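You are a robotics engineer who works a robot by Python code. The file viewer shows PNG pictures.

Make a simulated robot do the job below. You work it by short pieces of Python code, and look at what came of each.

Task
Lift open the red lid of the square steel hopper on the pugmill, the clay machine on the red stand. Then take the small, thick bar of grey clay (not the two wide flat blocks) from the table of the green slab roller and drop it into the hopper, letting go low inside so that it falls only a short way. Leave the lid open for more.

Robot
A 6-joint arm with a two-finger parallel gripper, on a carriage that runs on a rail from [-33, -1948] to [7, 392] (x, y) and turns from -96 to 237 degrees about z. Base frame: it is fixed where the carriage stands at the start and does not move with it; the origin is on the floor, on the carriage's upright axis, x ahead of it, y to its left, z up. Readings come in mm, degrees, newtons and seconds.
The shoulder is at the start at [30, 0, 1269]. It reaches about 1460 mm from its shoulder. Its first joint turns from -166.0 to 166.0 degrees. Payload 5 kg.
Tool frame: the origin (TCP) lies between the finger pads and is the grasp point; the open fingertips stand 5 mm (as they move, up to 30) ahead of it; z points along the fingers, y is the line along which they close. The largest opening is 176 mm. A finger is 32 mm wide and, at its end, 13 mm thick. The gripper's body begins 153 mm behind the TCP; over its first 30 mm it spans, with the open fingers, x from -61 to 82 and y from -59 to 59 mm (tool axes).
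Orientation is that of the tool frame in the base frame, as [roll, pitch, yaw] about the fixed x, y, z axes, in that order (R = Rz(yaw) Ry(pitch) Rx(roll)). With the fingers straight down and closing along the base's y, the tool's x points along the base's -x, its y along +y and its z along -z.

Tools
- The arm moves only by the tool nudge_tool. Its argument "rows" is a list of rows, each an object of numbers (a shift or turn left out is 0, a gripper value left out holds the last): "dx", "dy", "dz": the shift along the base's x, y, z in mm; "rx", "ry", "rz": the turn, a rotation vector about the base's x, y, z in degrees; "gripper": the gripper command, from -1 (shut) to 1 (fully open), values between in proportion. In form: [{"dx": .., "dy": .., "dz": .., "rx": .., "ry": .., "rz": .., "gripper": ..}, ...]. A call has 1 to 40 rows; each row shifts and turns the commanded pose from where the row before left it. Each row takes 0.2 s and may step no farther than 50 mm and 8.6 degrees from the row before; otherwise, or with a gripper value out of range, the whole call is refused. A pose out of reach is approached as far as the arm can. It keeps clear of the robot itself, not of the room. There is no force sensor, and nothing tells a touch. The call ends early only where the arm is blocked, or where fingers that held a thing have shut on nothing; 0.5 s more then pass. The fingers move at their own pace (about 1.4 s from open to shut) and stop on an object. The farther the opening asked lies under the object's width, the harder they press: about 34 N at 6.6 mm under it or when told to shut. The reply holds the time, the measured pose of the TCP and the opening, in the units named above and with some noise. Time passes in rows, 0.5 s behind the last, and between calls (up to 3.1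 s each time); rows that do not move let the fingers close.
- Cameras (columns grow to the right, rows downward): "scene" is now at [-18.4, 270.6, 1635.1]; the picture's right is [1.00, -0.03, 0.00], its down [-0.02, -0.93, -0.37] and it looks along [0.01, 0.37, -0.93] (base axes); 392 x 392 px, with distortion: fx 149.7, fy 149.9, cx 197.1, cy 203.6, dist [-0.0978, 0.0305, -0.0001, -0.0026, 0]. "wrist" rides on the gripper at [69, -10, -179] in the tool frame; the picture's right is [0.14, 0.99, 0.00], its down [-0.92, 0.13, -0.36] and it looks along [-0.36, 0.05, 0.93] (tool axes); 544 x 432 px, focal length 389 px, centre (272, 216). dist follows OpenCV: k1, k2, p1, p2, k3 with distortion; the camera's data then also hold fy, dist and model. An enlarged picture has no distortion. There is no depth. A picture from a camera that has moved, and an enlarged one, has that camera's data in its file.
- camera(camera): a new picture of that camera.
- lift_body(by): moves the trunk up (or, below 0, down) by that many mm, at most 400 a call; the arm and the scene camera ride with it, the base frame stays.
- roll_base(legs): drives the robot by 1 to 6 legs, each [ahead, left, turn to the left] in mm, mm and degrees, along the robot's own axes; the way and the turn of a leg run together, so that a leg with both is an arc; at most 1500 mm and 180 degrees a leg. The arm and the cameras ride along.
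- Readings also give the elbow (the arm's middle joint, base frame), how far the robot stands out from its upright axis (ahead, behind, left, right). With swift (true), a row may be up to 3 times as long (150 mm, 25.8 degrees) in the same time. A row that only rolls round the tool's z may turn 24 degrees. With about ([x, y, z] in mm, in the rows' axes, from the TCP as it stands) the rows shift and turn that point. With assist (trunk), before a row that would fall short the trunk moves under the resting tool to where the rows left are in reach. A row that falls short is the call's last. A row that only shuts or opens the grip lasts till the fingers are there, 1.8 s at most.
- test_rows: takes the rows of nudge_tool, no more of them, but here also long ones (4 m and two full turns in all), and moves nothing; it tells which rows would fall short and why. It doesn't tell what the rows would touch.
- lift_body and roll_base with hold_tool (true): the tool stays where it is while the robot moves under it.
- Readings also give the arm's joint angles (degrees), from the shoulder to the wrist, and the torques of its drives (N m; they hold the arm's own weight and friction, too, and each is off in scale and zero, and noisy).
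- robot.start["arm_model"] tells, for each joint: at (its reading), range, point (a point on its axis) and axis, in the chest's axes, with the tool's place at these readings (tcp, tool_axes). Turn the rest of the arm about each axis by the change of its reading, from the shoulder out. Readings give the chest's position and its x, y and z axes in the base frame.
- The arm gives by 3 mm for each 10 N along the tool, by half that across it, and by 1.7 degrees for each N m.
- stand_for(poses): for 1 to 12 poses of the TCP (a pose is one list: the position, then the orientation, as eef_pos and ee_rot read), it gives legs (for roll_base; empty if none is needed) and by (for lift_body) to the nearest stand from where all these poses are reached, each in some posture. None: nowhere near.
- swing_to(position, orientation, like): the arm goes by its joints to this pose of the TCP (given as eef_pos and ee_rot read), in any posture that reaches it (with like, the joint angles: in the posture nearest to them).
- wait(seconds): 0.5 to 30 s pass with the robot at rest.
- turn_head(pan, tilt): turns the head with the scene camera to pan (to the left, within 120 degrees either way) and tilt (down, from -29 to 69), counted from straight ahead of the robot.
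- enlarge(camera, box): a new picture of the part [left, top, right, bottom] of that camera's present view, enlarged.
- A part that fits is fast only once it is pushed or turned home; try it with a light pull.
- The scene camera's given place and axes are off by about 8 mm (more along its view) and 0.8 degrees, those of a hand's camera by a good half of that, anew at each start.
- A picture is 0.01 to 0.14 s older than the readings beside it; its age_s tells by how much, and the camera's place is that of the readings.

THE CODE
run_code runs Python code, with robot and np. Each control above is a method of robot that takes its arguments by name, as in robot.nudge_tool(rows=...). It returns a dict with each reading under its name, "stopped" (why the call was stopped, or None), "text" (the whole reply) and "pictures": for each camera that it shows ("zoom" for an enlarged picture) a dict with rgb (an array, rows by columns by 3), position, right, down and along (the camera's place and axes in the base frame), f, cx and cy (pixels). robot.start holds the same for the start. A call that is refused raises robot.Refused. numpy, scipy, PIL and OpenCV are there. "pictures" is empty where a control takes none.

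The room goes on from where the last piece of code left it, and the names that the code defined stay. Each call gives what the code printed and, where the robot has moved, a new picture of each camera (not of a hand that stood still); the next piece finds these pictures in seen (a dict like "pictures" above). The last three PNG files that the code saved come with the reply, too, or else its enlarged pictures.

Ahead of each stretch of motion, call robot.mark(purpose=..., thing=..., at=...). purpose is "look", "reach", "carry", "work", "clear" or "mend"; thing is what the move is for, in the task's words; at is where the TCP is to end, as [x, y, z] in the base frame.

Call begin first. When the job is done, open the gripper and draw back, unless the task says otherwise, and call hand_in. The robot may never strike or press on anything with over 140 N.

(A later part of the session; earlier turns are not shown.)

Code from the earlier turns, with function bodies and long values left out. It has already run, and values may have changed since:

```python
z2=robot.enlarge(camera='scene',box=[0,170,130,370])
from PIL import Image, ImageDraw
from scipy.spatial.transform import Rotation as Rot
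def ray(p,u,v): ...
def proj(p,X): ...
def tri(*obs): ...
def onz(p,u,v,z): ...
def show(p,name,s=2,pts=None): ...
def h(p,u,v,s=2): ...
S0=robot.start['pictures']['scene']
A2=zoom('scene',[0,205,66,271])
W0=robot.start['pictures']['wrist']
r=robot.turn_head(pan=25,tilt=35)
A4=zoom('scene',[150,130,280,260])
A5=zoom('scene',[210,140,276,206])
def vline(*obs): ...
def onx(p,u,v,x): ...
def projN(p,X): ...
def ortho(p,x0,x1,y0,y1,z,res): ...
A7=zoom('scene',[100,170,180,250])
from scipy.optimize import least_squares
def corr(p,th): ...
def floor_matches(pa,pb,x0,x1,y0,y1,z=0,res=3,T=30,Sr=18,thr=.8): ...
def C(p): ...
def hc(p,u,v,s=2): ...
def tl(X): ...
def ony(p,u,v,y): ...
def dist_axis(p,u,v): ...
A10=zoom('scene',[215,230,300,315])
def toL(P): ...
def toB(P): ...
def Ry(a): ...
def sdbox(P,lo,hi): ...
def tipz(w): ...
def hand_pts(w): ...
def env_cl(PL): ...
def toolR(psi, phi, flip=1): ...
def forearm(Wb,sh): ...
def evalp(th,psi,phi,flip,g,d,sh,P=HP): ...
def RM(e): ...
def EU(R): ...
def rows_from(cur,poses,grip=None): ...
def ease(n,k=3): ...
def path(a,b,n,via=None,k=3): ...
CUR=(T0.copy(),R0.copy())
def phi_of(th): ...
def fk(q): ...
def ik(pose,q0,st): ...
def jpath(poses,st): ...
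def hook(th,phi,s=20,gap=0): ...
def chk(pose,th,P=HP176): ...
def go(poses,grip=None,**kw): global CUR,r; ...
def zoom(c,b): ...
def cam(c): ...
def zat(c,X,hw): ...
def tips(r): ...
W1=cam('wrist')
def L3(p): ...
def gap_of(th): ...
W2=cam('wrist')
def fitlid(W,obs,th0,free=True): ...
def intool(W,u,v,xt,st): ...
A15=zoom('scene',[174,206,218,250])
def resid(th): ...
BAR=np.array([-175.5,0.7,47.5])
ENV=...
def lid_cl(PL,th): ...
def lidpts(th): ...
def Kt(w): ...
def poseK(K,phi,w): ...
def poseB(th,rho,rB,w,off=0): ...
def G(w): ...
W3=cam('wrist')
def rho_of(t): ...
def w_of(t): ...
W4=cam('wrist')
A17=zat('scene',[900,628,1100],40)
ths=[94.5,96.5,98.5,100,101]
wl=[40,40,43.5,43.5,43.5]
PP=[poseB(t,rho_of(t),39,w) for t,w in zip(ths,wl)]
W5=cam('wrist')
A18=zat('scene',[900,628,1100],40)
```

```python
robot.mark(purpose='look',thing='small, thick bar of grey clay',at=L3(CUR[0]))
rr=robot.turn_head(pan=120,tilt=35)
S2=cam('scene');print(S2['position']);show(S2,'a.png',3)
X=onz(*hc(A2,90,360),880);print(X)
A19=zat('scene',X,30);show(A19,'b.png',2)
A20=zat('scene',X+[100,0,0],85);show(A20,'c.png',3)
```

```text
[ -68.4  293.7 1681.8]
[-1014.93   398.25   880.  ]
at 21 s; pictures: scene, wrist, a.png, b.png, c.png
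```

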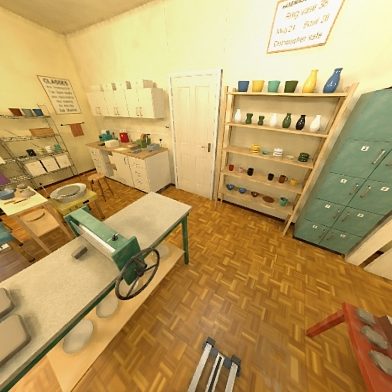

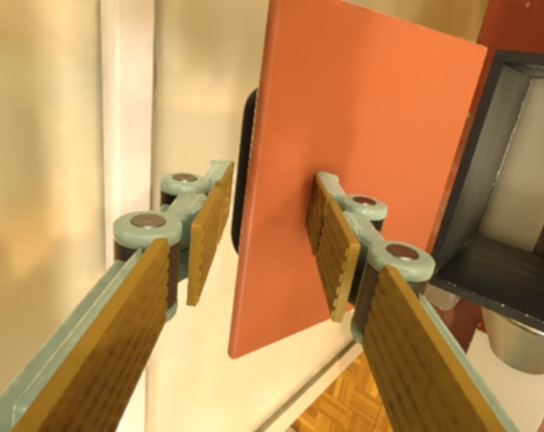

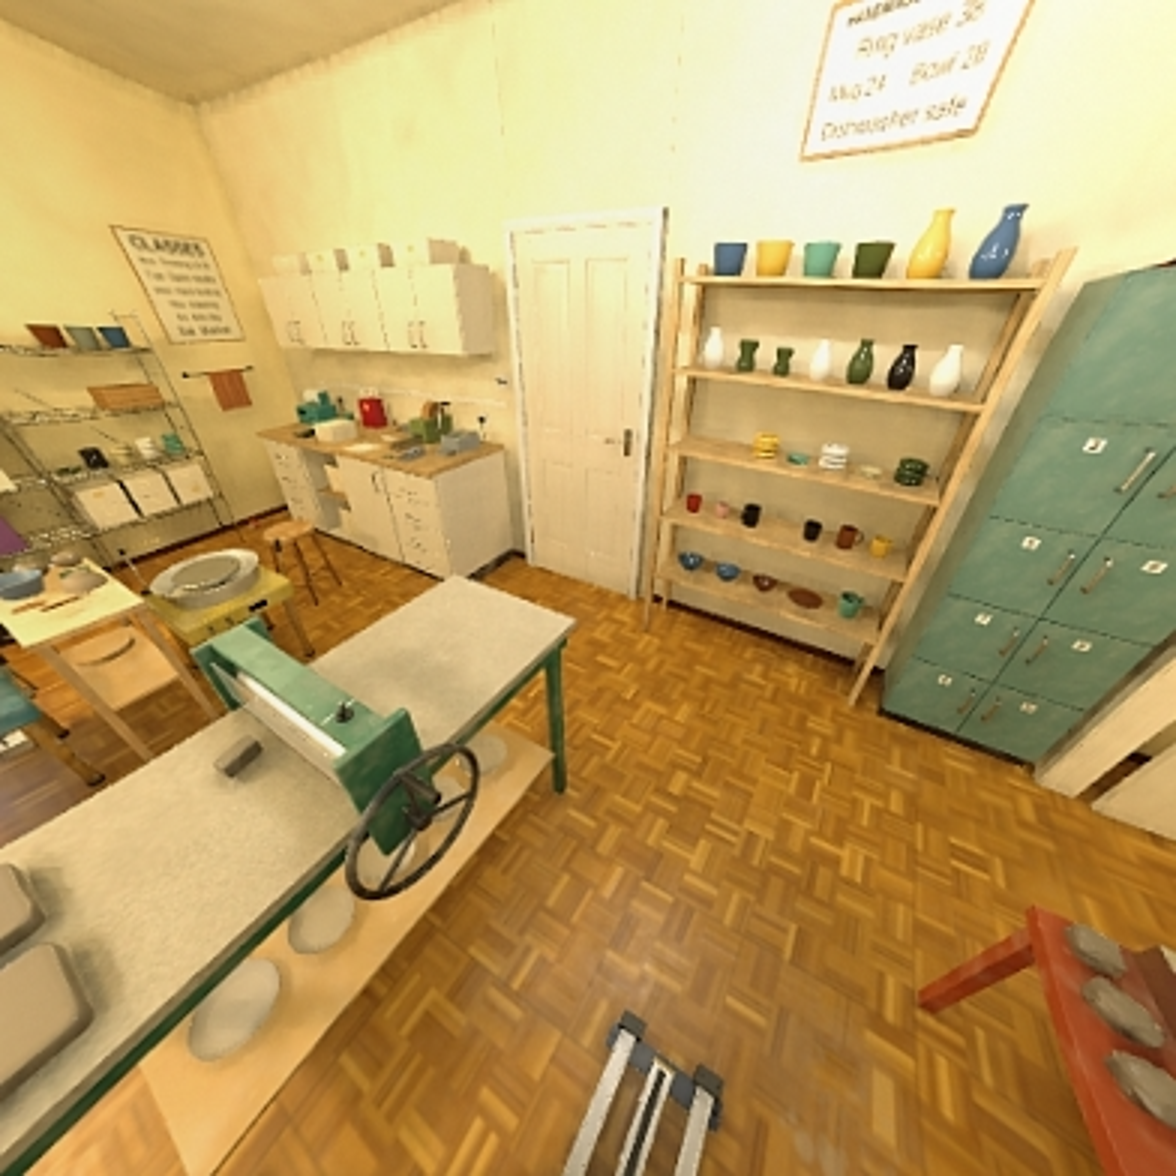

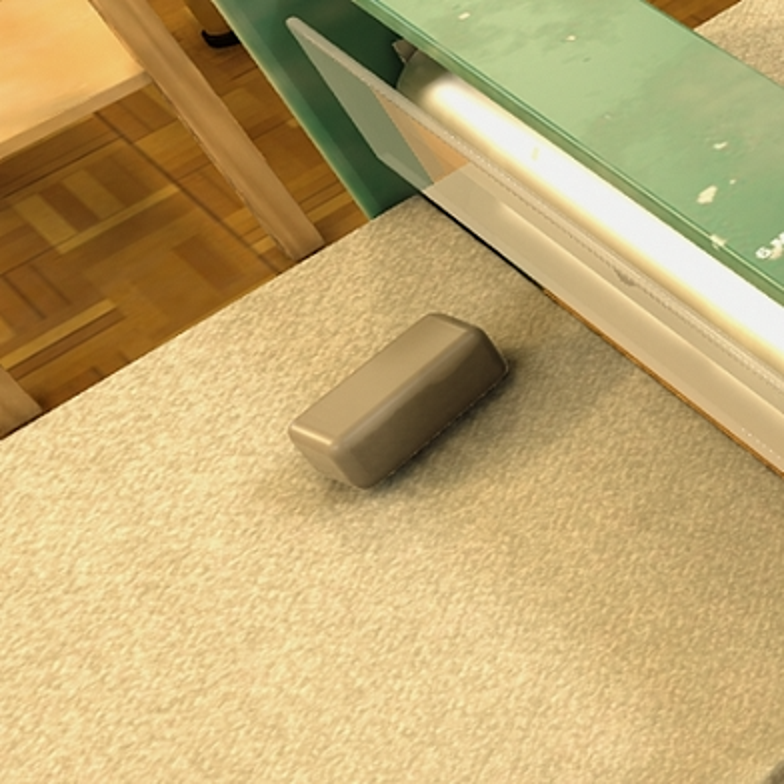

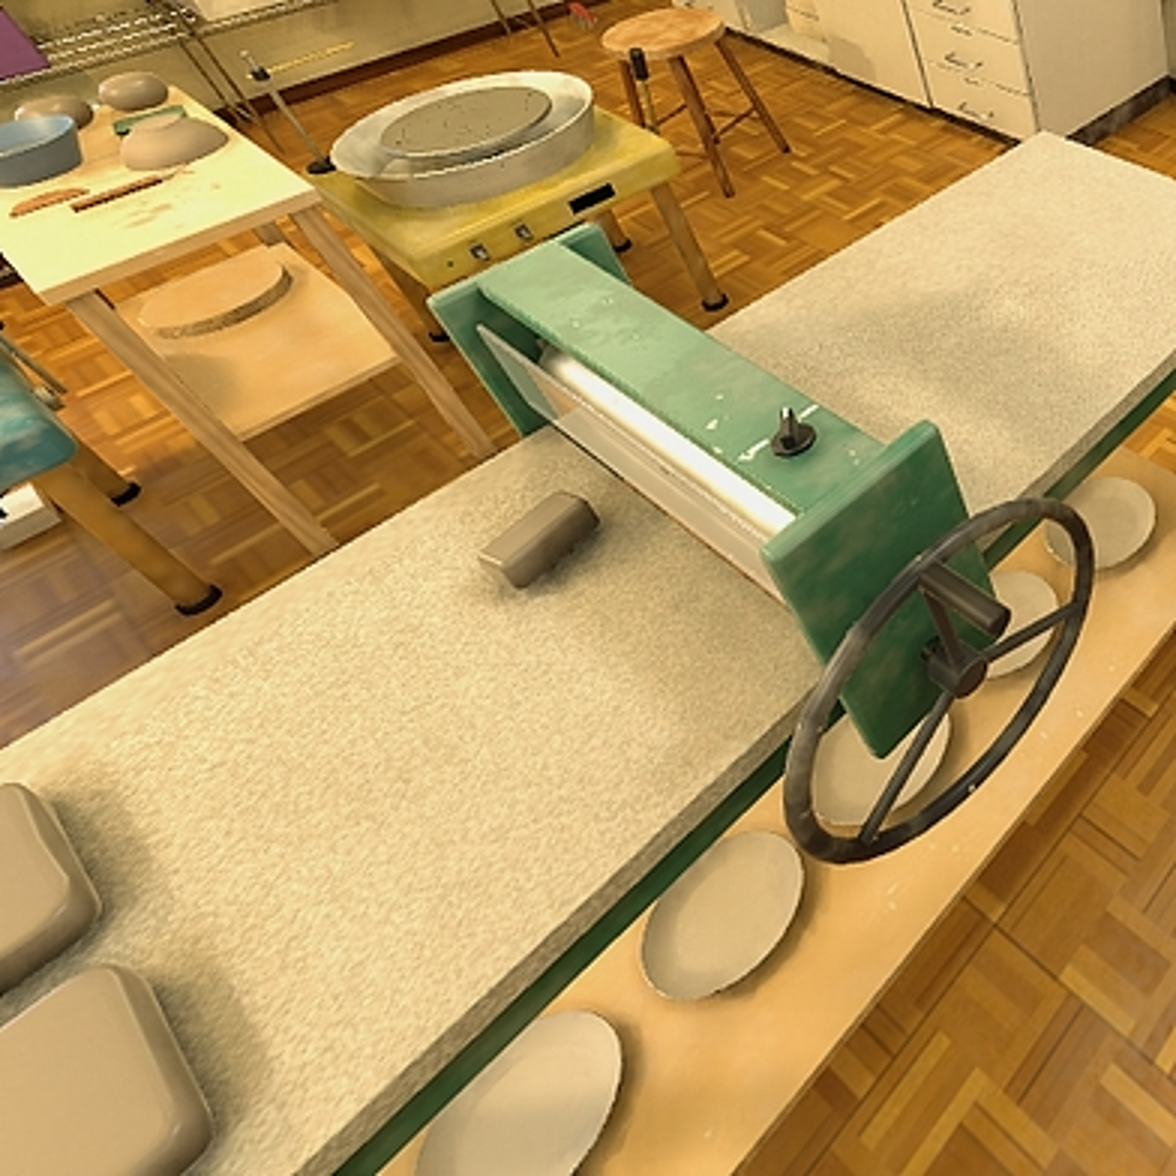

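```python
Z2=z2['pictures']['zoom'];Z2['cam']='s'
print('clay top near corner',tri(hc(A2,54,440),hc(A19,334,447)),'bottom far',tri(hc(A2,207,277),hc(A19,509,368)))
print('knob',tri(hc(Z2,97,55,1),hc(A20,794,438,3)))
print('plate corner',tri(hc(Z2,116,86,1),hc(A20,765,550,3)),tri(hc(Z2,141,27,1),hc(A20,930,421,3)))
print('hub',tri(hc(Z2,221,86,1),hc(A20,971,677,3)))
f_=onz(*hc(S2,560,792,3),0);print('leg',f_,onz(*hc(S0,421,560,3),0));print('table corner',tri(hc(S0,327,373,3),hc(S2,576,620,3)),onx(*hc(S2,576,620,3),f_[0]+10))
for zt in (830,850,870):
    print(zt,[onz(*hc(A19,*uv),zt+4) for uv in [(367,489),(509,369)]],[onz(*hc(A19,*uv),zt+45) for uv in [(289,430),(334,447),(474,328),(434,313)]])
```

```text
clay top near corner (array([-980.36,  360.55,  905.78]), [0.5, 0.5]) bottom far (array([-1015.08,   441.47,   851.62]), [0.0, 0.0])
knob (array([-758.42,  541.44, 1031.16]), [1.3, 1.3])
plate corner (array([-636.16,  448.54, 1075.65]), [1.3, 1.3]) (array([-644.2 ,  598.4 , 1063.01]), [0.8, 0.8])
hub (array([-591.47,  526.6 ,  820.15]), [0.2, 0.2])
leg [-712.06 1143.05    0.  ] [-710.81 1146.22    0.  ]
table corner (array([-719.19, 1300.43,  788.33]), [1.0, 1.0]) [-702.06 1272.    812.55]
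830 [array([-1020.52,   363.46,   834.  ]), array([-1034.36,   444.33,   834.  ])] [array([-1047.8 ,   356.86,   875.  ]), array([-1016.18,   363.76,   875.  ]), array([-1032.76,   441.85,   875.  ]), array([-1062.84,   435.91,   875.  ])]
850 [array([-998.16,  361.75,  854.  ]), array([-1011.67,   440.71,   854.  ])] [array([-1023.62,   355.22,   895.  ]), array([-992.78,  361.95,  895.  ]), array([-1008.96,   438.11,   895.  ]), array([-1038.29,   432.32,   895.  ])]
870 [array([-975.8 ,  360.04,  874.  ]), array([-988.98,  437.09,  874.  ])] [array([-999.44,  353.59,  915.  ]), array([-969.39,  360.15,  915.  ]), array([-985.15,  434.36,  915.  ]), array([-1013.73,   428.72,   915.  ])]
at 21 s; pictures: none, as the robot has not moved
```

```python
def down(az):
    x=np.array([np.cos(np.radians(az)),np.sin(np.radians(az)),0]);z=np.array([0,0,-1.]);return np.stack([x,np.cross(z,x),z],1)
tgt=(np.array([750.,680,1240]),down(220))
n=11;w_=Rot.from_matrix(tgt[1]@CUR[1].T).as_rotvec();via=CUR[0]+[-70,0,55]
PP=[]
fr=np.cumsum([0,0,.6,1,1,1,1,1,1,.85,.45]);fr/=fr[-1]
for t,f_ in zip(ease(n),fr): PP.append(((1-t)**2*CUR[0]+2*t*(1-t)*via+t*t*tgt[0],Rot.from_rotvec(w_*f_).as_matrix()@CUR[1]))
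cl=[chk(p,100.5,hand_pts(44 if i<3 else 84)) for i,p in enumerate(PP)];print(np.degrees(np.linalg.norm(w_)),cl)
t_=robot.test_rows(rows=rows_from(CUR,PP))['text'];print(t_)
if min(c[2] for c in cl)>25 and 'every row' in t_:
    robot.mark(purpose='clear',thing='red lid of the hopper',at=L3(tgt[0]))
    go(PP,[None]*3+[G(84)]*8)
    robot.mark(purpose='look',thing='red lid of the hopper',at=L3(tgt[0]))
    robot.turn_head(pan=25,tilt=40)
    A21=zat('scene',[880,628,1000],40);show(C(A21),'a.png',2,lidpts(100.5)[:4])
    W6=cam('wrist');show(C(W6),'b.png',2,lidpts(100.5)[:4])
```

```text
62.379801265616926 [(4, 'shelf', 36), (4, 'shelf', 44), (13, 'shelf', 44), (34, 'shelf', 32), (49, 'shelf', 33), (66, 'shelf', 39), (87, 'shelf', 50), (112, 'shelf', 67), (141, 'shelf', 84), (162, 'shelf', 91), (173, 'shelf', 95)]
every row is in reach
stopped None | pos [750.6, 679.4, 1239.5] rot [-179.8, 0.3, -140.0] w 83.2 | err [ 0.6 -0.6 -0.5] [ 0.04 -0.36 -0.  ]
q [-43.4, 49.6, 0.0, 56.0, -0.3, 74.1, 3.5] tq [-0.29, -79.79, -1.05, -22.57, -0.83, -0.69, 0.1]
at 26 s; pictures: scene, wrist, a.png, b.png
```

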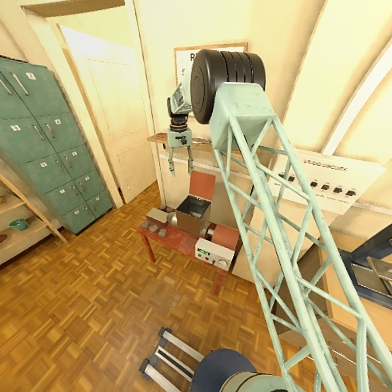

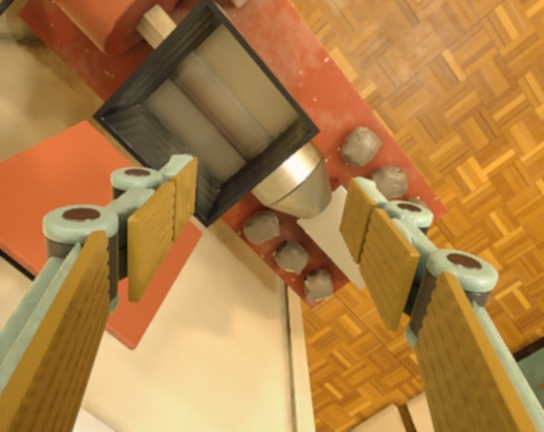

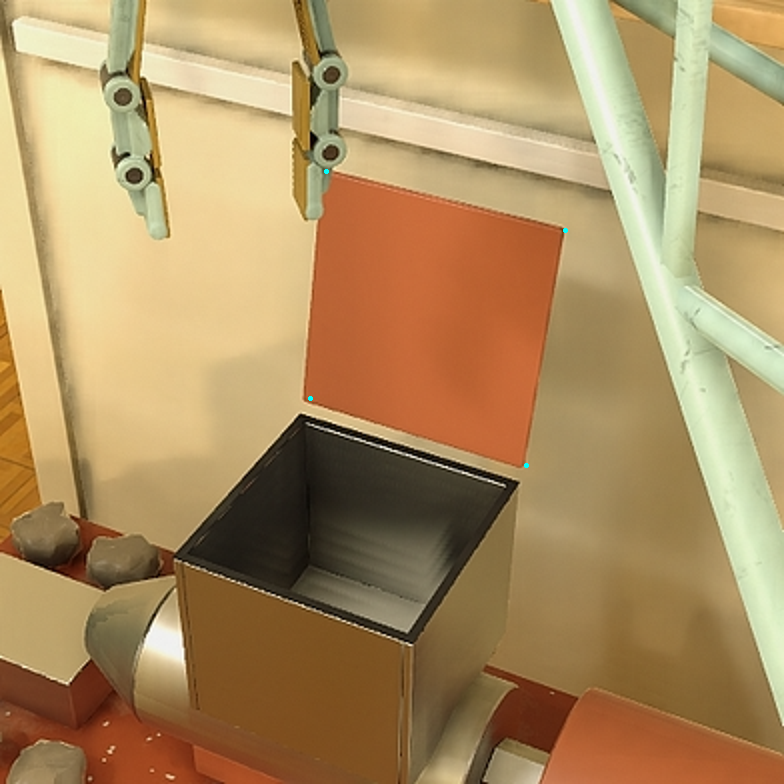

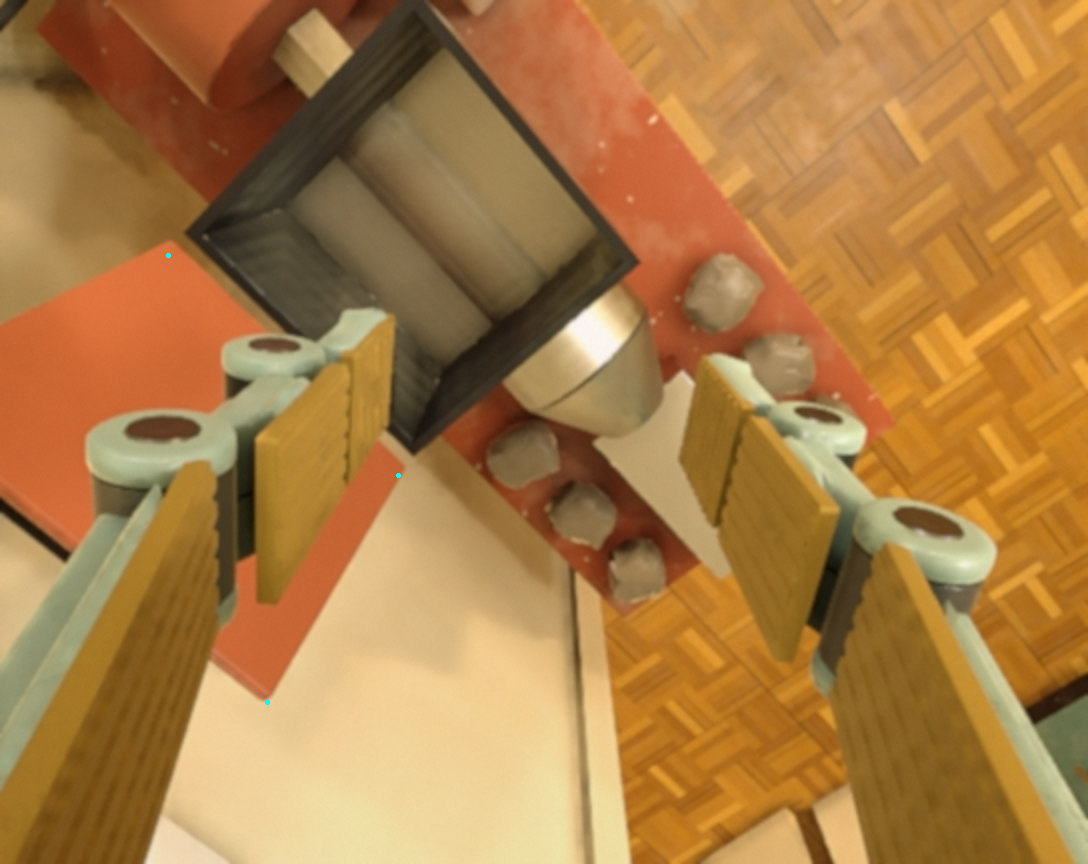

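```python
B6=zoom('wrist',[80,0,370,230]);im=B6['rgb'].astype(float);Image.fromarray(np.clip(im*1.8,0,255).astype('u1')).resize((1088,864)).save('c.png')
robot.mark(purpose='reach',thing='small, thick bar of grey clay',at=[-1020,398,880])
r=robot.roll_base(legs=[[0,0,117]]);print(r['text'])
CUR=(np.array(r['eef_pos']),RM(r['ee_rot']))
A22=zat('scene',[-1020,398,880],30);show(A22,'a.png',2)
W7=cam('wrist');B7=zat('wrist',[-1020,398,880],100);show(B7,'b.png',2)
```

```text
time_s: 31.3
eef_pos: [-924.8, 413.5, 1239.4]
ee_rot: [-179.9, 0.0, -26.2]
gripper_width: 83.2
joint angles: [-43.3, 49.7, 0.0, 55.9, -0.1, 74.3, 3.3]
joint torques: [0.48, -80.75, 0.16, -22.61, -0.88, -0.73, -0.01]
elbow: [-495.5, 229.7, 1653.3]
trunk travel left (down, up): [-236.0, 114.0]
robot x, y, heading: [-0.3, -0.2, 113.8]
stands out: [819.0, 2034.0, 1036.0, 383.0]
chest position: [0.1, -0.3, 1269.0]
chest axes: [[-0.4038, 0.9148, 0.0], [-0.9148, -0.4038, 0.0], [0.0, 0.0001, 1.0]]
head pan, tilt: [25.0, 40.0]
at 31 s; pictures: scene, wrist, c.png, a.png, b.png
```

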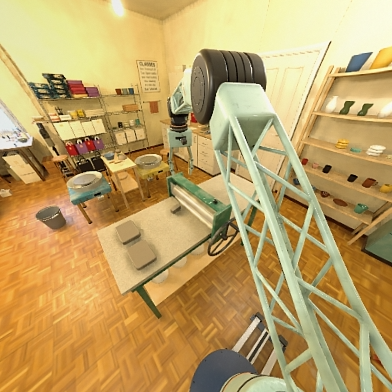

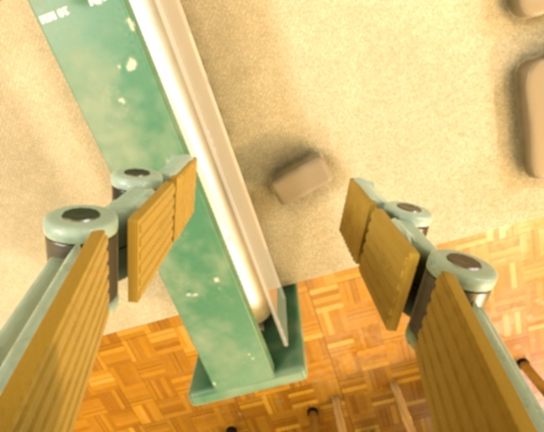

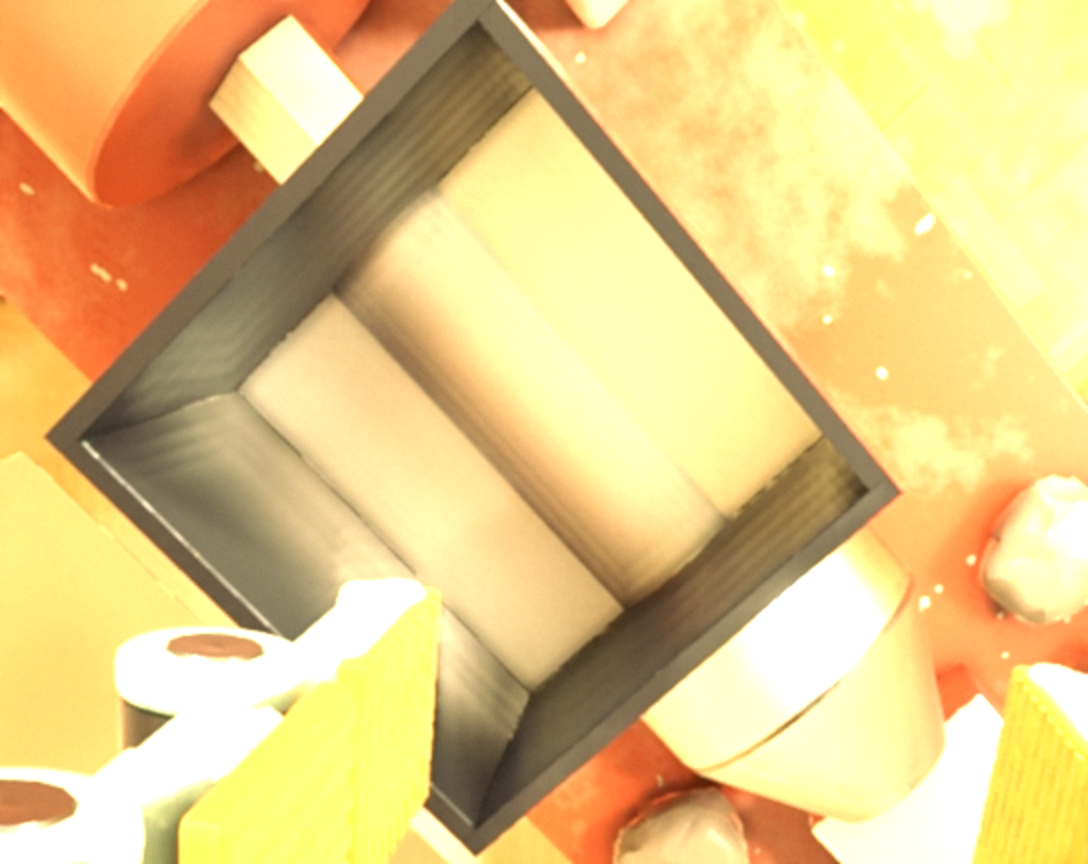

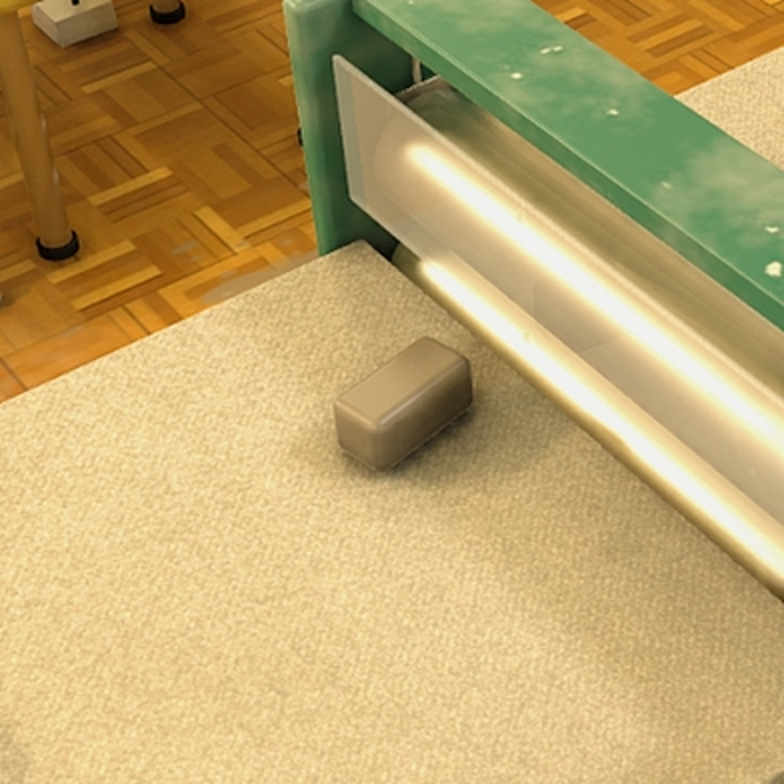

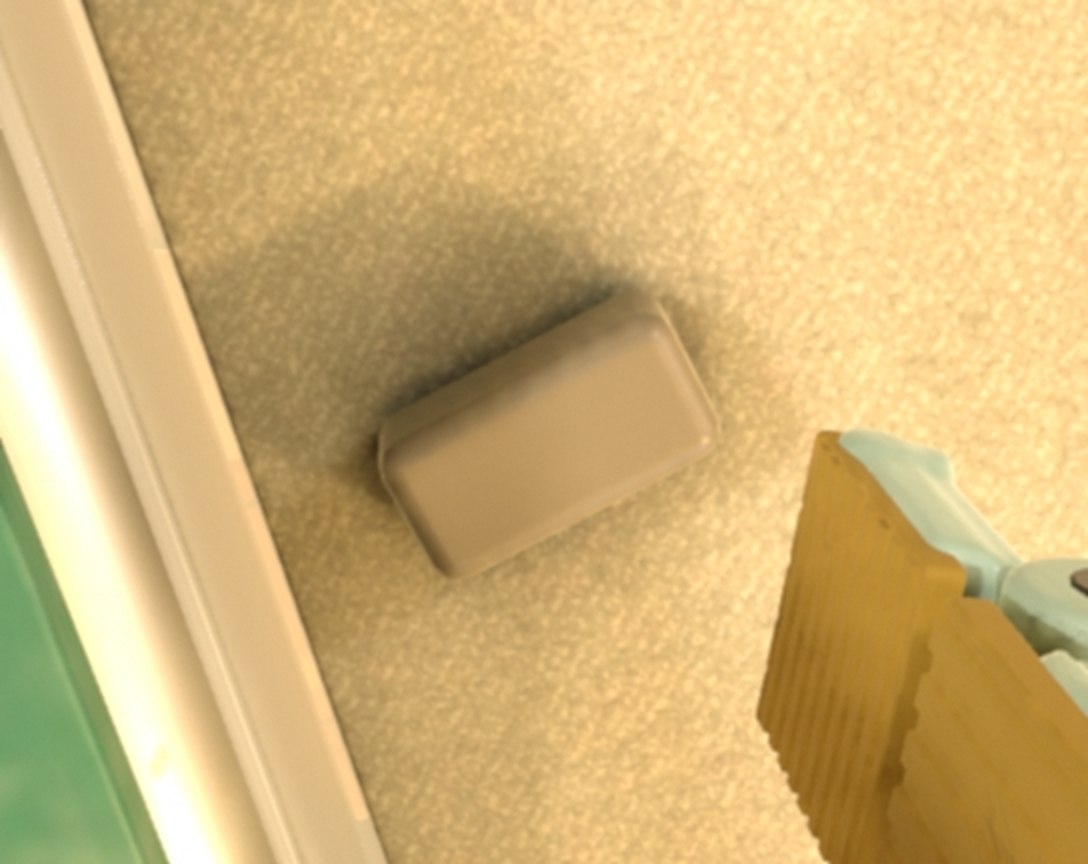

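```python
sil=[(B7,[(455,577),(585,517),(712,452),(721,428),(690,358),(656,298),(625,291),(500,356),(390,417),(378,460),(415,532)]),
(A22,[(333,408),(380,369),(427,336),(466,357),(473,395),(428,436),(379,471),(340,448)]),
(A19,[(288,432),(360,369),(434,313),(476,326),(509,366),(440,429),(366,489),(330,477)])]
rays=[ray(*hc(p,*uv)) for p,l in sil for uv in l]
def fbox(x,rays=rays):
    c=x[:3];R=Rot.from_euler('z',x[3],degrees=True).as_matrix();hs=x[4:7]/2-x[7];o_=[]
    for o,d in rays:
        t=(c-o)@d+np.linspace(-70,70,561);P=(o+t[:,None]*d-c)@R;o_.append(sdbox(P,-hs,hs).min()-x[7])
    return np.array(o_)
s_=least_squares(fbox,[-1030,400,870,10,42,85,42,6],diff_step=None);CL=s_.x;print(CL,np.abs(s_.fun).max())
print('guard top far',tri(hc(A22,338,56),hc(A19,292,19),hc(W7,286,345,1)))
print('plate top far',tri(hc(A22,288,2),hc(W7,305,378,1),hc(A20,430,300,3)),'beam',tri(hc(A22,358,5),hc(W7,273,376,1),hc(A20,480,288,3)))
for uv in [(240,393),(335,293),(380,236),(440,190)]: print('floor-',ony(*hc(B6,*uv),537))
for uv in [(530,692),(625,608),(685,568),(727,517)]: print('floor+',ony(*hc(B6,*uv),722))
print(tri(hc(B6,530,692),hc(W2,930,622,3),hc(A15,414,498,3)),tri(hc(B6,625,608),hc(W2,1055,668,3),hc(W3,815,430)),tri(hc(B6,727,517),hc(W2,1208,733,3),hc(W3,918,466)))
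print('rim inner',[onz(*hc(B6,*uv),930) for uv in [(80,438),(477,20),(868,488),(477,826)]])
```

```text
[-1022.02   398.1    870.87    10.21    42.19    85.35    39.37     7.33] 1.2184255156952268
guard top far (array([-1198.48,   481.92,   999.18]), [0.8, 0.8, 0.6])
plate top far (array([-1227.75,   466.8 ,  1033.16]), [2.5, 1.4, 2.0]) beam (array([-1212.77,   505.03,  1027.38]), [7.4, 4.2, 4.6])
floor- [896.48 537.   777.75]
floor- [837.25 537.   775.58]
floor- [804.56 537.   791.64]
floor- [778.15 537.   759.38]
floor+ [919.46 722.   712.52]
floor+ [852.25 722.   721.5 ]
floor+ [811.06 722.   759.63]
floor+ [784.99 722.   728.4 ]
(array([901.7 , 715.87, 769.26]), [1.4, 1.0, 1.2]) (array([840.44, 714.9 , 772.75]), [0.9, 0.6, 1.5]) (array([777.37, 715.9 , 776.54]), [2.0, 1.1, 1.6])
rim inner [array([900.29, 532.89, 930.  ]), array([716.98, 536.22, 930.  ]), array([720.3 , 719.47, 930.  ]), array([903.12, 716.2 , 930.  ])]
at 31 s; pictures: none, as the robot has not moved
```

```python
def bez(a,c1,c2,b,ts): return [(1-t)**3*a+3*t*(1-t)**2*np.array(c1)+3*t*t*(1-t)*np.array(c2)+t**3*b for t in ts]
def curve(a,b,c1,c2,fs,fr):
    D=np.array(bez(a[0],c1,c2,b[0],np.linspace(0,1,400)));s=np.r_[0,np.cumsum(np.linalg.norm(np.diff(D,axis=0),axis=1))]
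    fs=np.cumsum(fs)/np.sum(fs);fr=np.cumsum(fr)/np.sum(fr);w=Rot.from_matrix(b[1]@a[1].T).as_rotvec()
    return [(np.array([np.interp(f*s[-1],s,D[:,i]) for i in range(3)]),Rot.from_rotvec(w*g).as_matrix()@a[1]) for f,g in zip(fs,fr)]
gp=(np.array([CL[0],CL[1],888.]),down(270+CL[3]))
PP=curve(CUR,gp,[-1010,400,1190],[CL[0],CL[1],1120],[15,30,42,44,44,44,42,38,33,26,18,9],[.5,1,1,1,1,1,1,.6,0,0,0,0])
print([L3(p[0]) for p in PP]);t_=robot.test_rows(rows=rows_from(CUR,PP))['text'];print(t_)
if 'every row' in t_:
    robot.mark(purpose='reach',thing='small, thick bar of grey clay',at=L3(gp[0]))
    go(PP)
    def claypts():
        R=Rot.from_euler('z',CL[3],degrees=True).as_matrix();return [CL[:3]+R@(np.array([a,b,1])*(CL[4:7]/2-3)) for a in (-1,1) for b in (-1,1)]
    W8=cam('wrist');show(C(W8),'a.png',2,claypts()+tips(r));A23=zat('scene',[-1020,398,930],30);show(A23,'b.png',2)
```

```text
[[-937.4, 411.5, 1231.6], [-960.7, 407.8, 1213.2], [-986.4, 403.7, 1180.5], [-1003.2, 401.1, 1140.1], [-1012.4, 399.6, 1097.2], [-1017.4, 398.8, 1053.6], [-1020.0, 398.4, 1011.8], [-1021.2, 398.2, 973.8], [-1021.8, 398.1, 940.9], [-1022.0, 398.1, 915.0], [-1022.0, 398.1, 897.0], [-1022.0, 398.1, 888.0]]
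every row is in reach
stopped None | pos [-1022.1, 395.8, 887.8] rot [-179.9, 0.1, -79.7] w 83.2 | err [-0.08 -2.3  -0.2 ] [ 0.12 -0.08  0.09]
q [-46.2, 74.3, 0.0, 43.6, -0.2, 62.0, 59.8] tq [0.16, -92.04, -0.06, -22.24, -0.85, -0.71, 0.0]
at 34 s; pictures: scene, wrist, a.png, b.png
```

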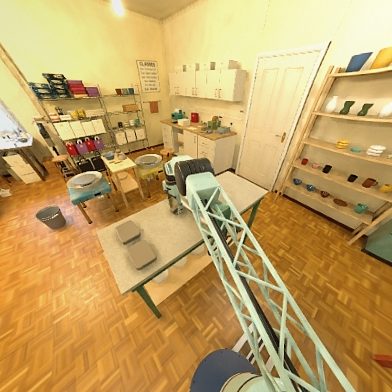

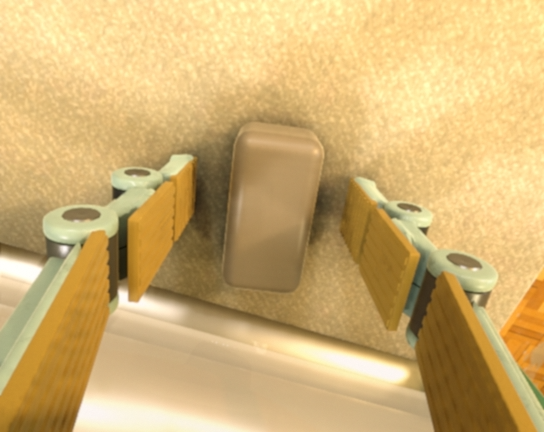

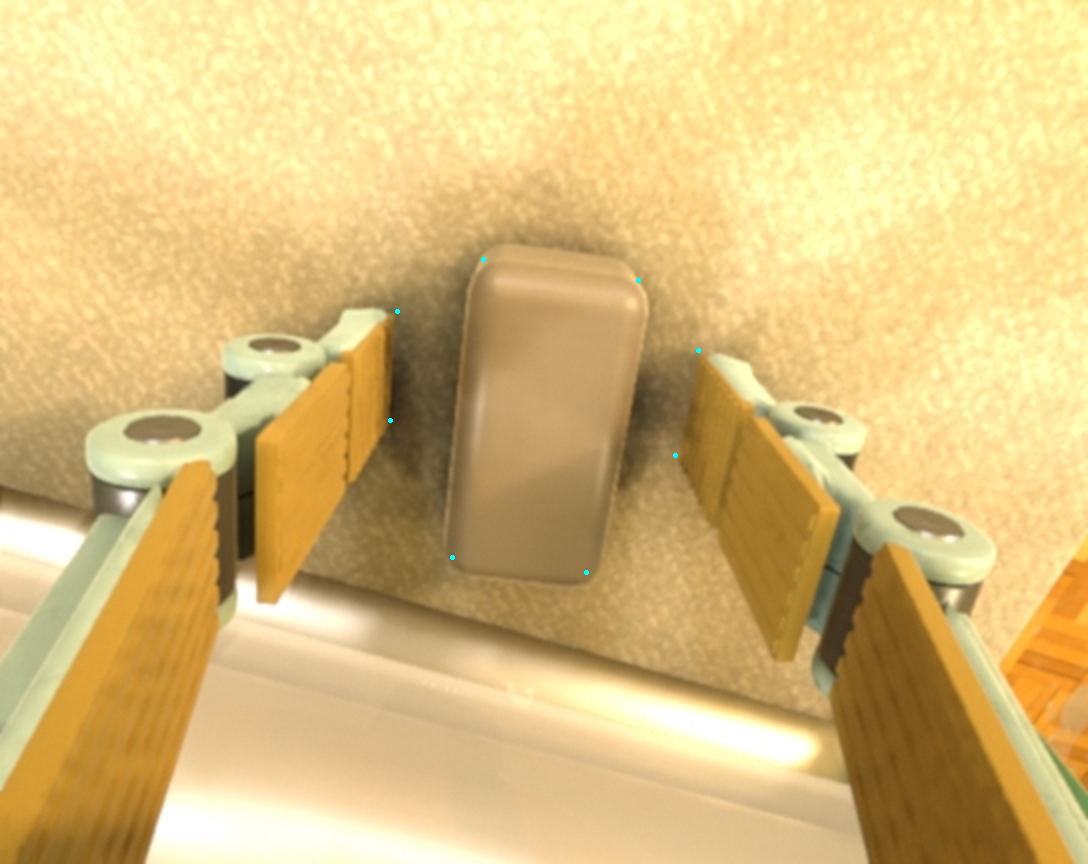

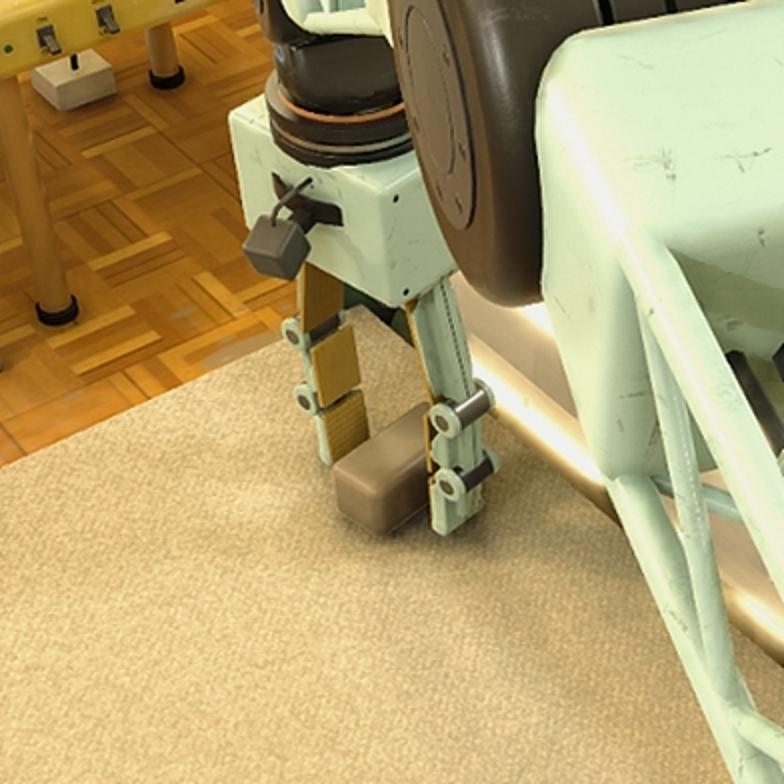

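```python
go([CUR],G(33))
if 36<r['gripper_width']<46:
    up=(np.array([-941.,366.5,1230.]),down(299))
    PP=curve(CUR,up,[CL[0],CL[1],1080],[-1005,391,1170],[12,28,42,46,46,46,46,44,36,18],[0,0,0,.5,1,1,1,1,1,.5])
    robot.mark(purpose='carry',thing='small, thick bar of grey clay',at=[810,628,825])
    go(PP)
W9=cam('wrist');show(C(W9),'a.png',2);A24=zat('scene',CUR[0],25);show(A24,'b.png',2);r9=r
```

```text
stopped None | pos [-1022.2, 395.8, 887.7] rot [-180.0, 0.1, -79.7] w 42.7 | err [-0.18 -2.3  -0.3 ] [0.1  0.02 0.09]
q [-46.2, 74.3, 0.0, 43.7, -0.3, 61.9, 59.9] tq [0.83, -91.07, -1.55, -20.5, -0.71, -0.68, -0.06]
stopped None | pos [-942.7, 366.2, 1231.0] rot [-179.9, 0.0, -61.0] w 42.7 | err [-1.7 -0.3  1. ] [ 0.05 -0.09 -0.  ]
q [-46.2, 49.8, 0.0, 56.6, 0.0, 73.7, 41.0] tq [0.25, -84.79, -1.25, -24.21, -0.74, -1.05, 0.06]
at 38 s; pictures: scene, wrist, a.png, b.png
```

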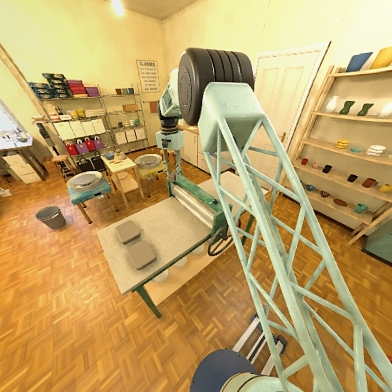

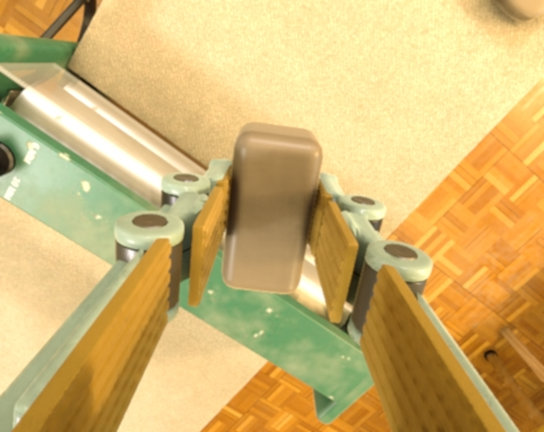

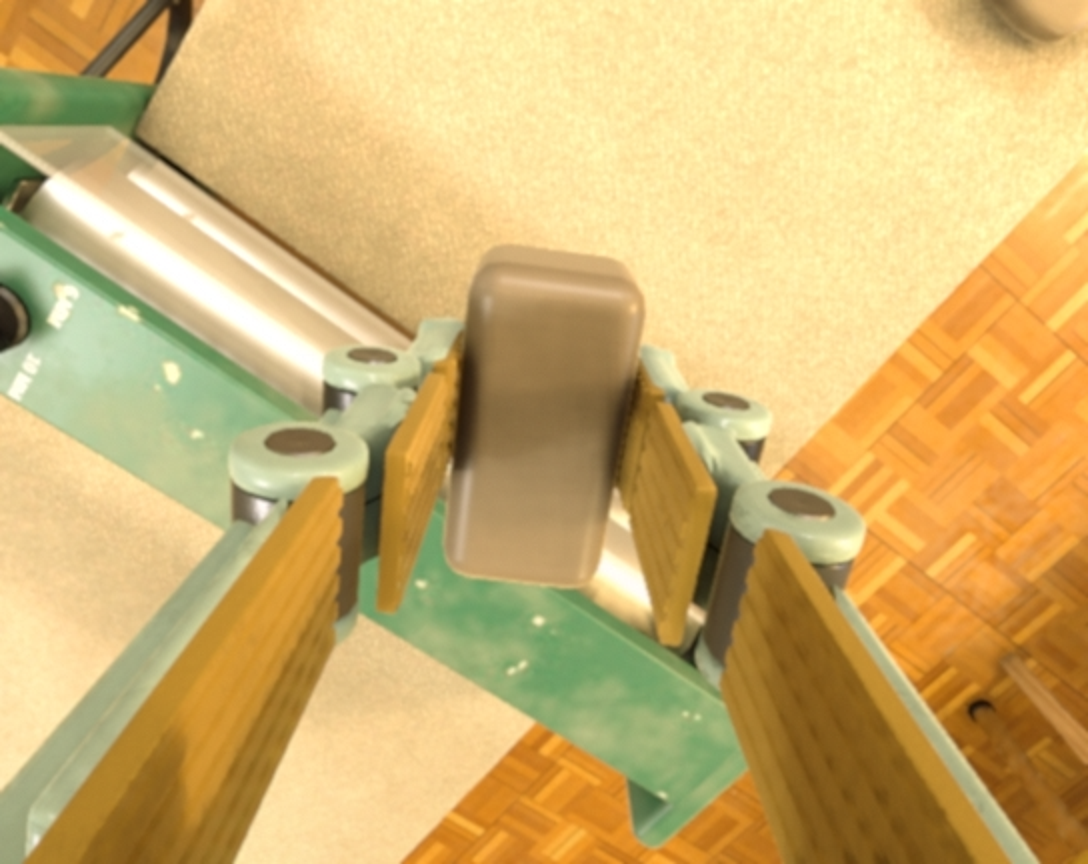

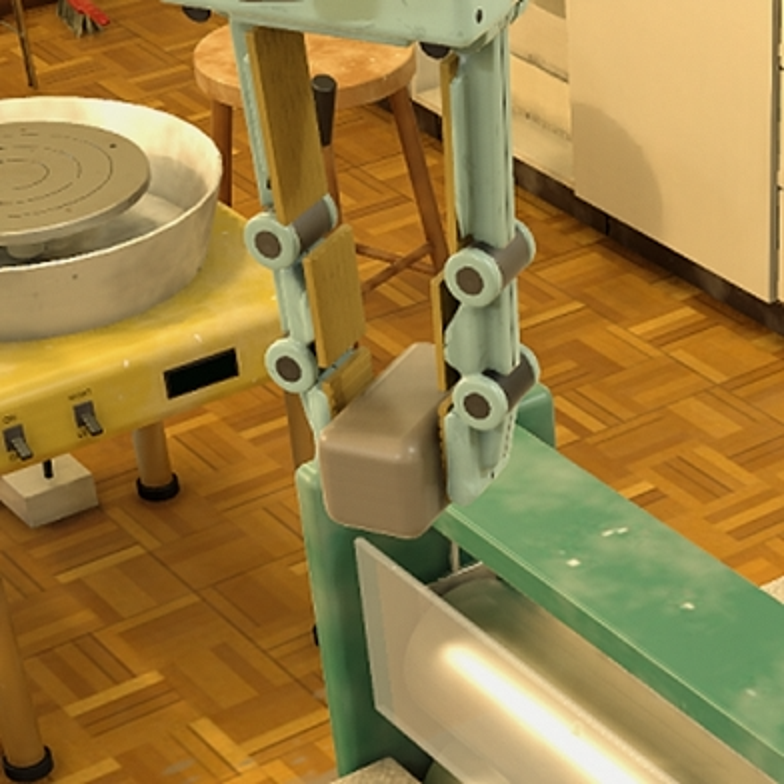

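```python
robot.mark(purpose='carry',thing='small, thick bar of grey clay',at=[810,628,825])
r=robot.roll_base(legs=[[0,0,-120]]);print(r['text'])
CUR=(np.array(r['eef_pos']),RM(r['ee_rot']))
RIM=[np.array(p) for p in [(902,535,930),(718.5,538,930),(721.5,721.5,930),(905,718.5,930)]]
W10=cam('wrist');show(C(W10),'a.png',2,RIM+list(lidpts(100.5)[:4]));A25=zat('scene',[850,628,1000],45);show(C(A25),'b.png',2,RIM+list(lidpts(100.5)[:4]))
B10=zat('wrist',[810,628,850],140);Image.fromarray(np.clip(B10['rgb']*1.5,0,255).astype('u1')).resize((1088,864)).save('c.png')
```

```text
time_s: 43.1
eef_pos: [799.8, 615.5, 1231.6]
ee_rot: [180.0, 0.2, 177.7]
gripper_width: 42.7
joint angles: [-46.2, 49.5, 0.0, 57.2, -0.1, 73.1, 41.1]
joint torques: [1.85, -80.86, -0.69, -23.15, -0.53, -0.94, 0.21]
elbow: [437.1, 325.0, 1655.9]
trunk travel left (down, up): [-236.0, 114.0]
robot x, y, heading: [0.7, 2.4, -7.7]
stands out: [778.0, 247.0, 777.0, 2180.0]
chest position: [0.2, -0.1, 1269.0]
chest axes: [[0.9917, -0.1285, 0.0], [0.1285, 0.9917, -0.0001], [0.0, 0.0001, 1.0]]
head pan, tilt: [25.0, 40.0]
at 43 s; pictures: scene, wrist, a.png, b.png, c.png
```

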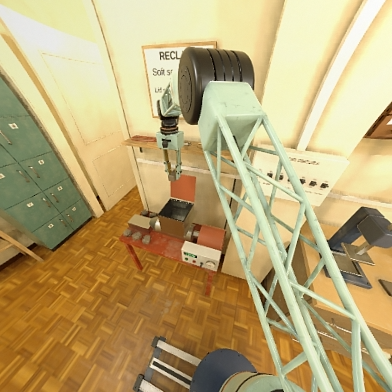

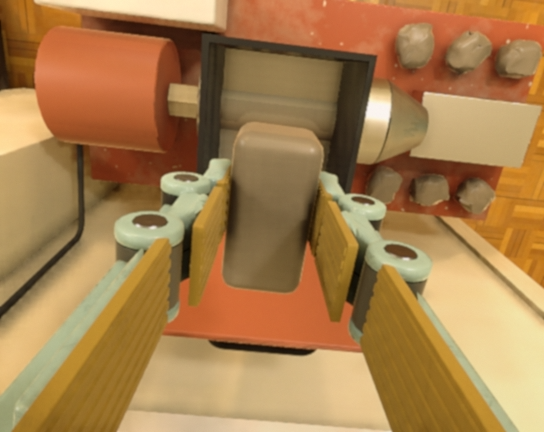

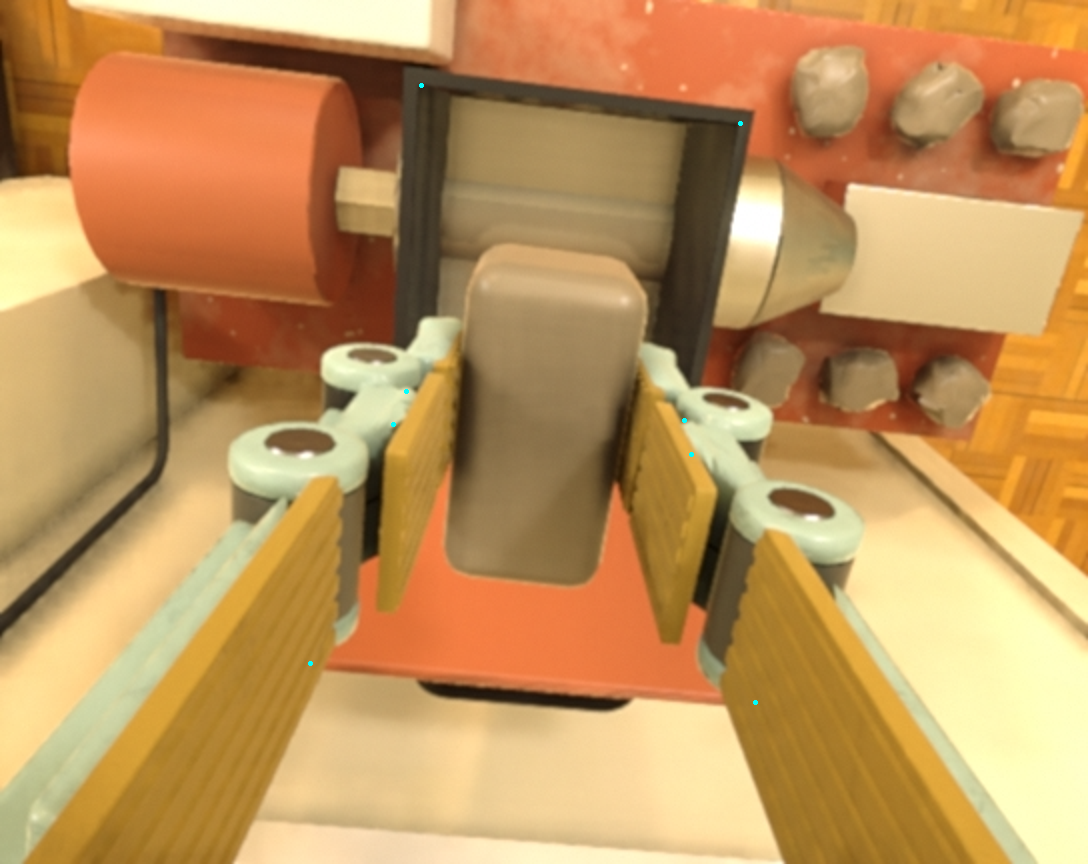

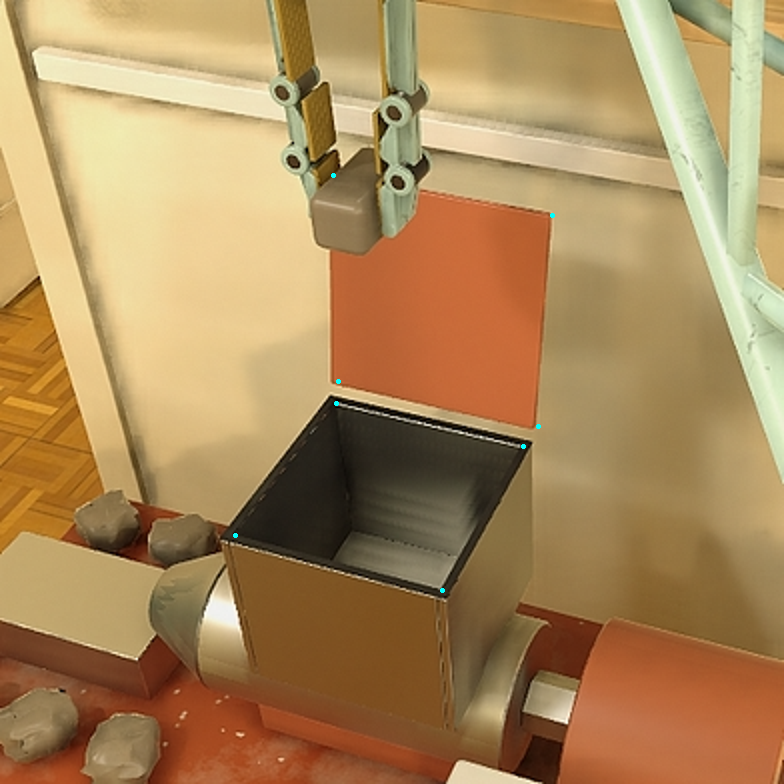

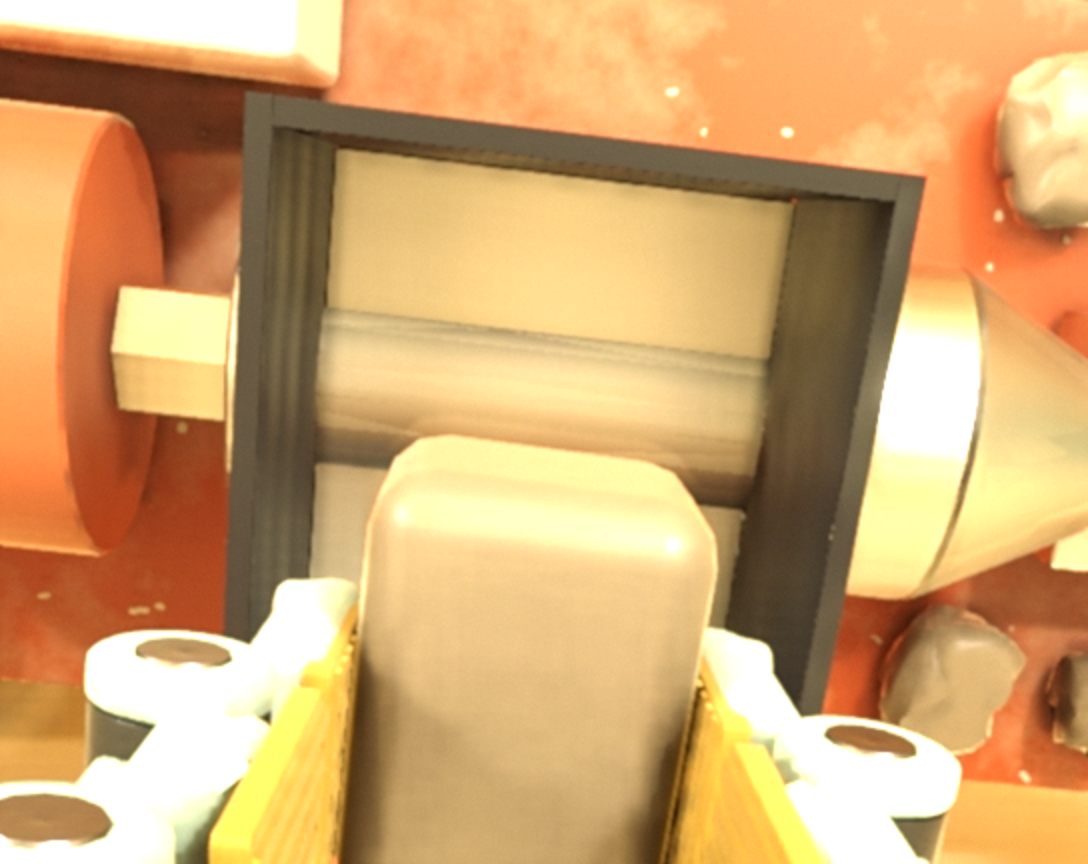

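```python
fl=[tri(hc(B10,768,358),hc(W2,1208,733,3),hc(W3,918,466)),tri(hc(B10,742,508),hc(W2,1055,668,3),hc(W3,815,430)),tri(hc(B10,326,308),hc(W2,1362,185,3),hc(W3,1024,142)),tri(hc(B10,316,463),hc(W2,1165,170,3),hc(W3,896,128))]
print(fl)
zf=np.mean([f[0][2] for f in fl]);zr=float(np.clip(zf+7+10+37,818,832));print(zf,zr)
dp=(np.array([810.,627.,zr]),down(179))
PP=curve(CUR,dp,[808,625,1150],[810,627,1050],[15,30,44,46,46,46,44,40,34,27,19,10],[1,1,1,1,0,0,0,0,0,0,0,0])
cl=[chk(p,100.5,hand_pts(70)) for p in PP];print(cl);t_=robot.test_rows(rows=rows_from(CUR,PP))['text'];print(t_)
if 'every row' in t_ and min(c[2] for c in cl)>12:
    robot.mark(purpose='carry',thing='small, thick bar of grey clay',at=L3(dp[0]))
    go(PP)
    W11=cam('wrist');show(W11,'a.png',2);A26=zat('scene',[800,560,880],45);show(A26,'b.png',2)
```

```text
[(array([779.15, 718.31, 769.51]), [2.4, 1.3, 2.3]), (array([842.05, 716.15, 768.98]), [1.3, 0.8, 2.0]), (array([777.88, 536.01, 762.38]), [1.4, 0.4, 1.8]), (array([840.29, 535.77, 768.25]), [1.2, 0.9, 1.4])]
767.2803904599662 821.2803904599662
[(144, 'shelf', 59), (133, 'shelf', 54), (123, 'shelf', 52), (113, 'shelf', 51), (104, 'shelf', 57), (83, 'h-', 56), (75, 'h-', 40), (67, 'h-', 27), (61, 'h-', 27), (56, 'h-', 26), (52, 'h-', 26), (50, 'h-', 26)]
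every row is in reach
stopped None | pos [810.8, 627.0, 820.8] rot [179.9, -0.2, 179.2] w 42.7 | err [ 0.8   0.   -0.48] [0.1 0.2 0.2]
q [-46.3, 70.6, 0.0, 62.3, 0.3, 47.2, 39.5] tq [0.2, -91.49, 0.0, -19.19, -0.79, -0.81, 0.17]
at 46 s; pictures: scene, wrist, a.png, b.png
```

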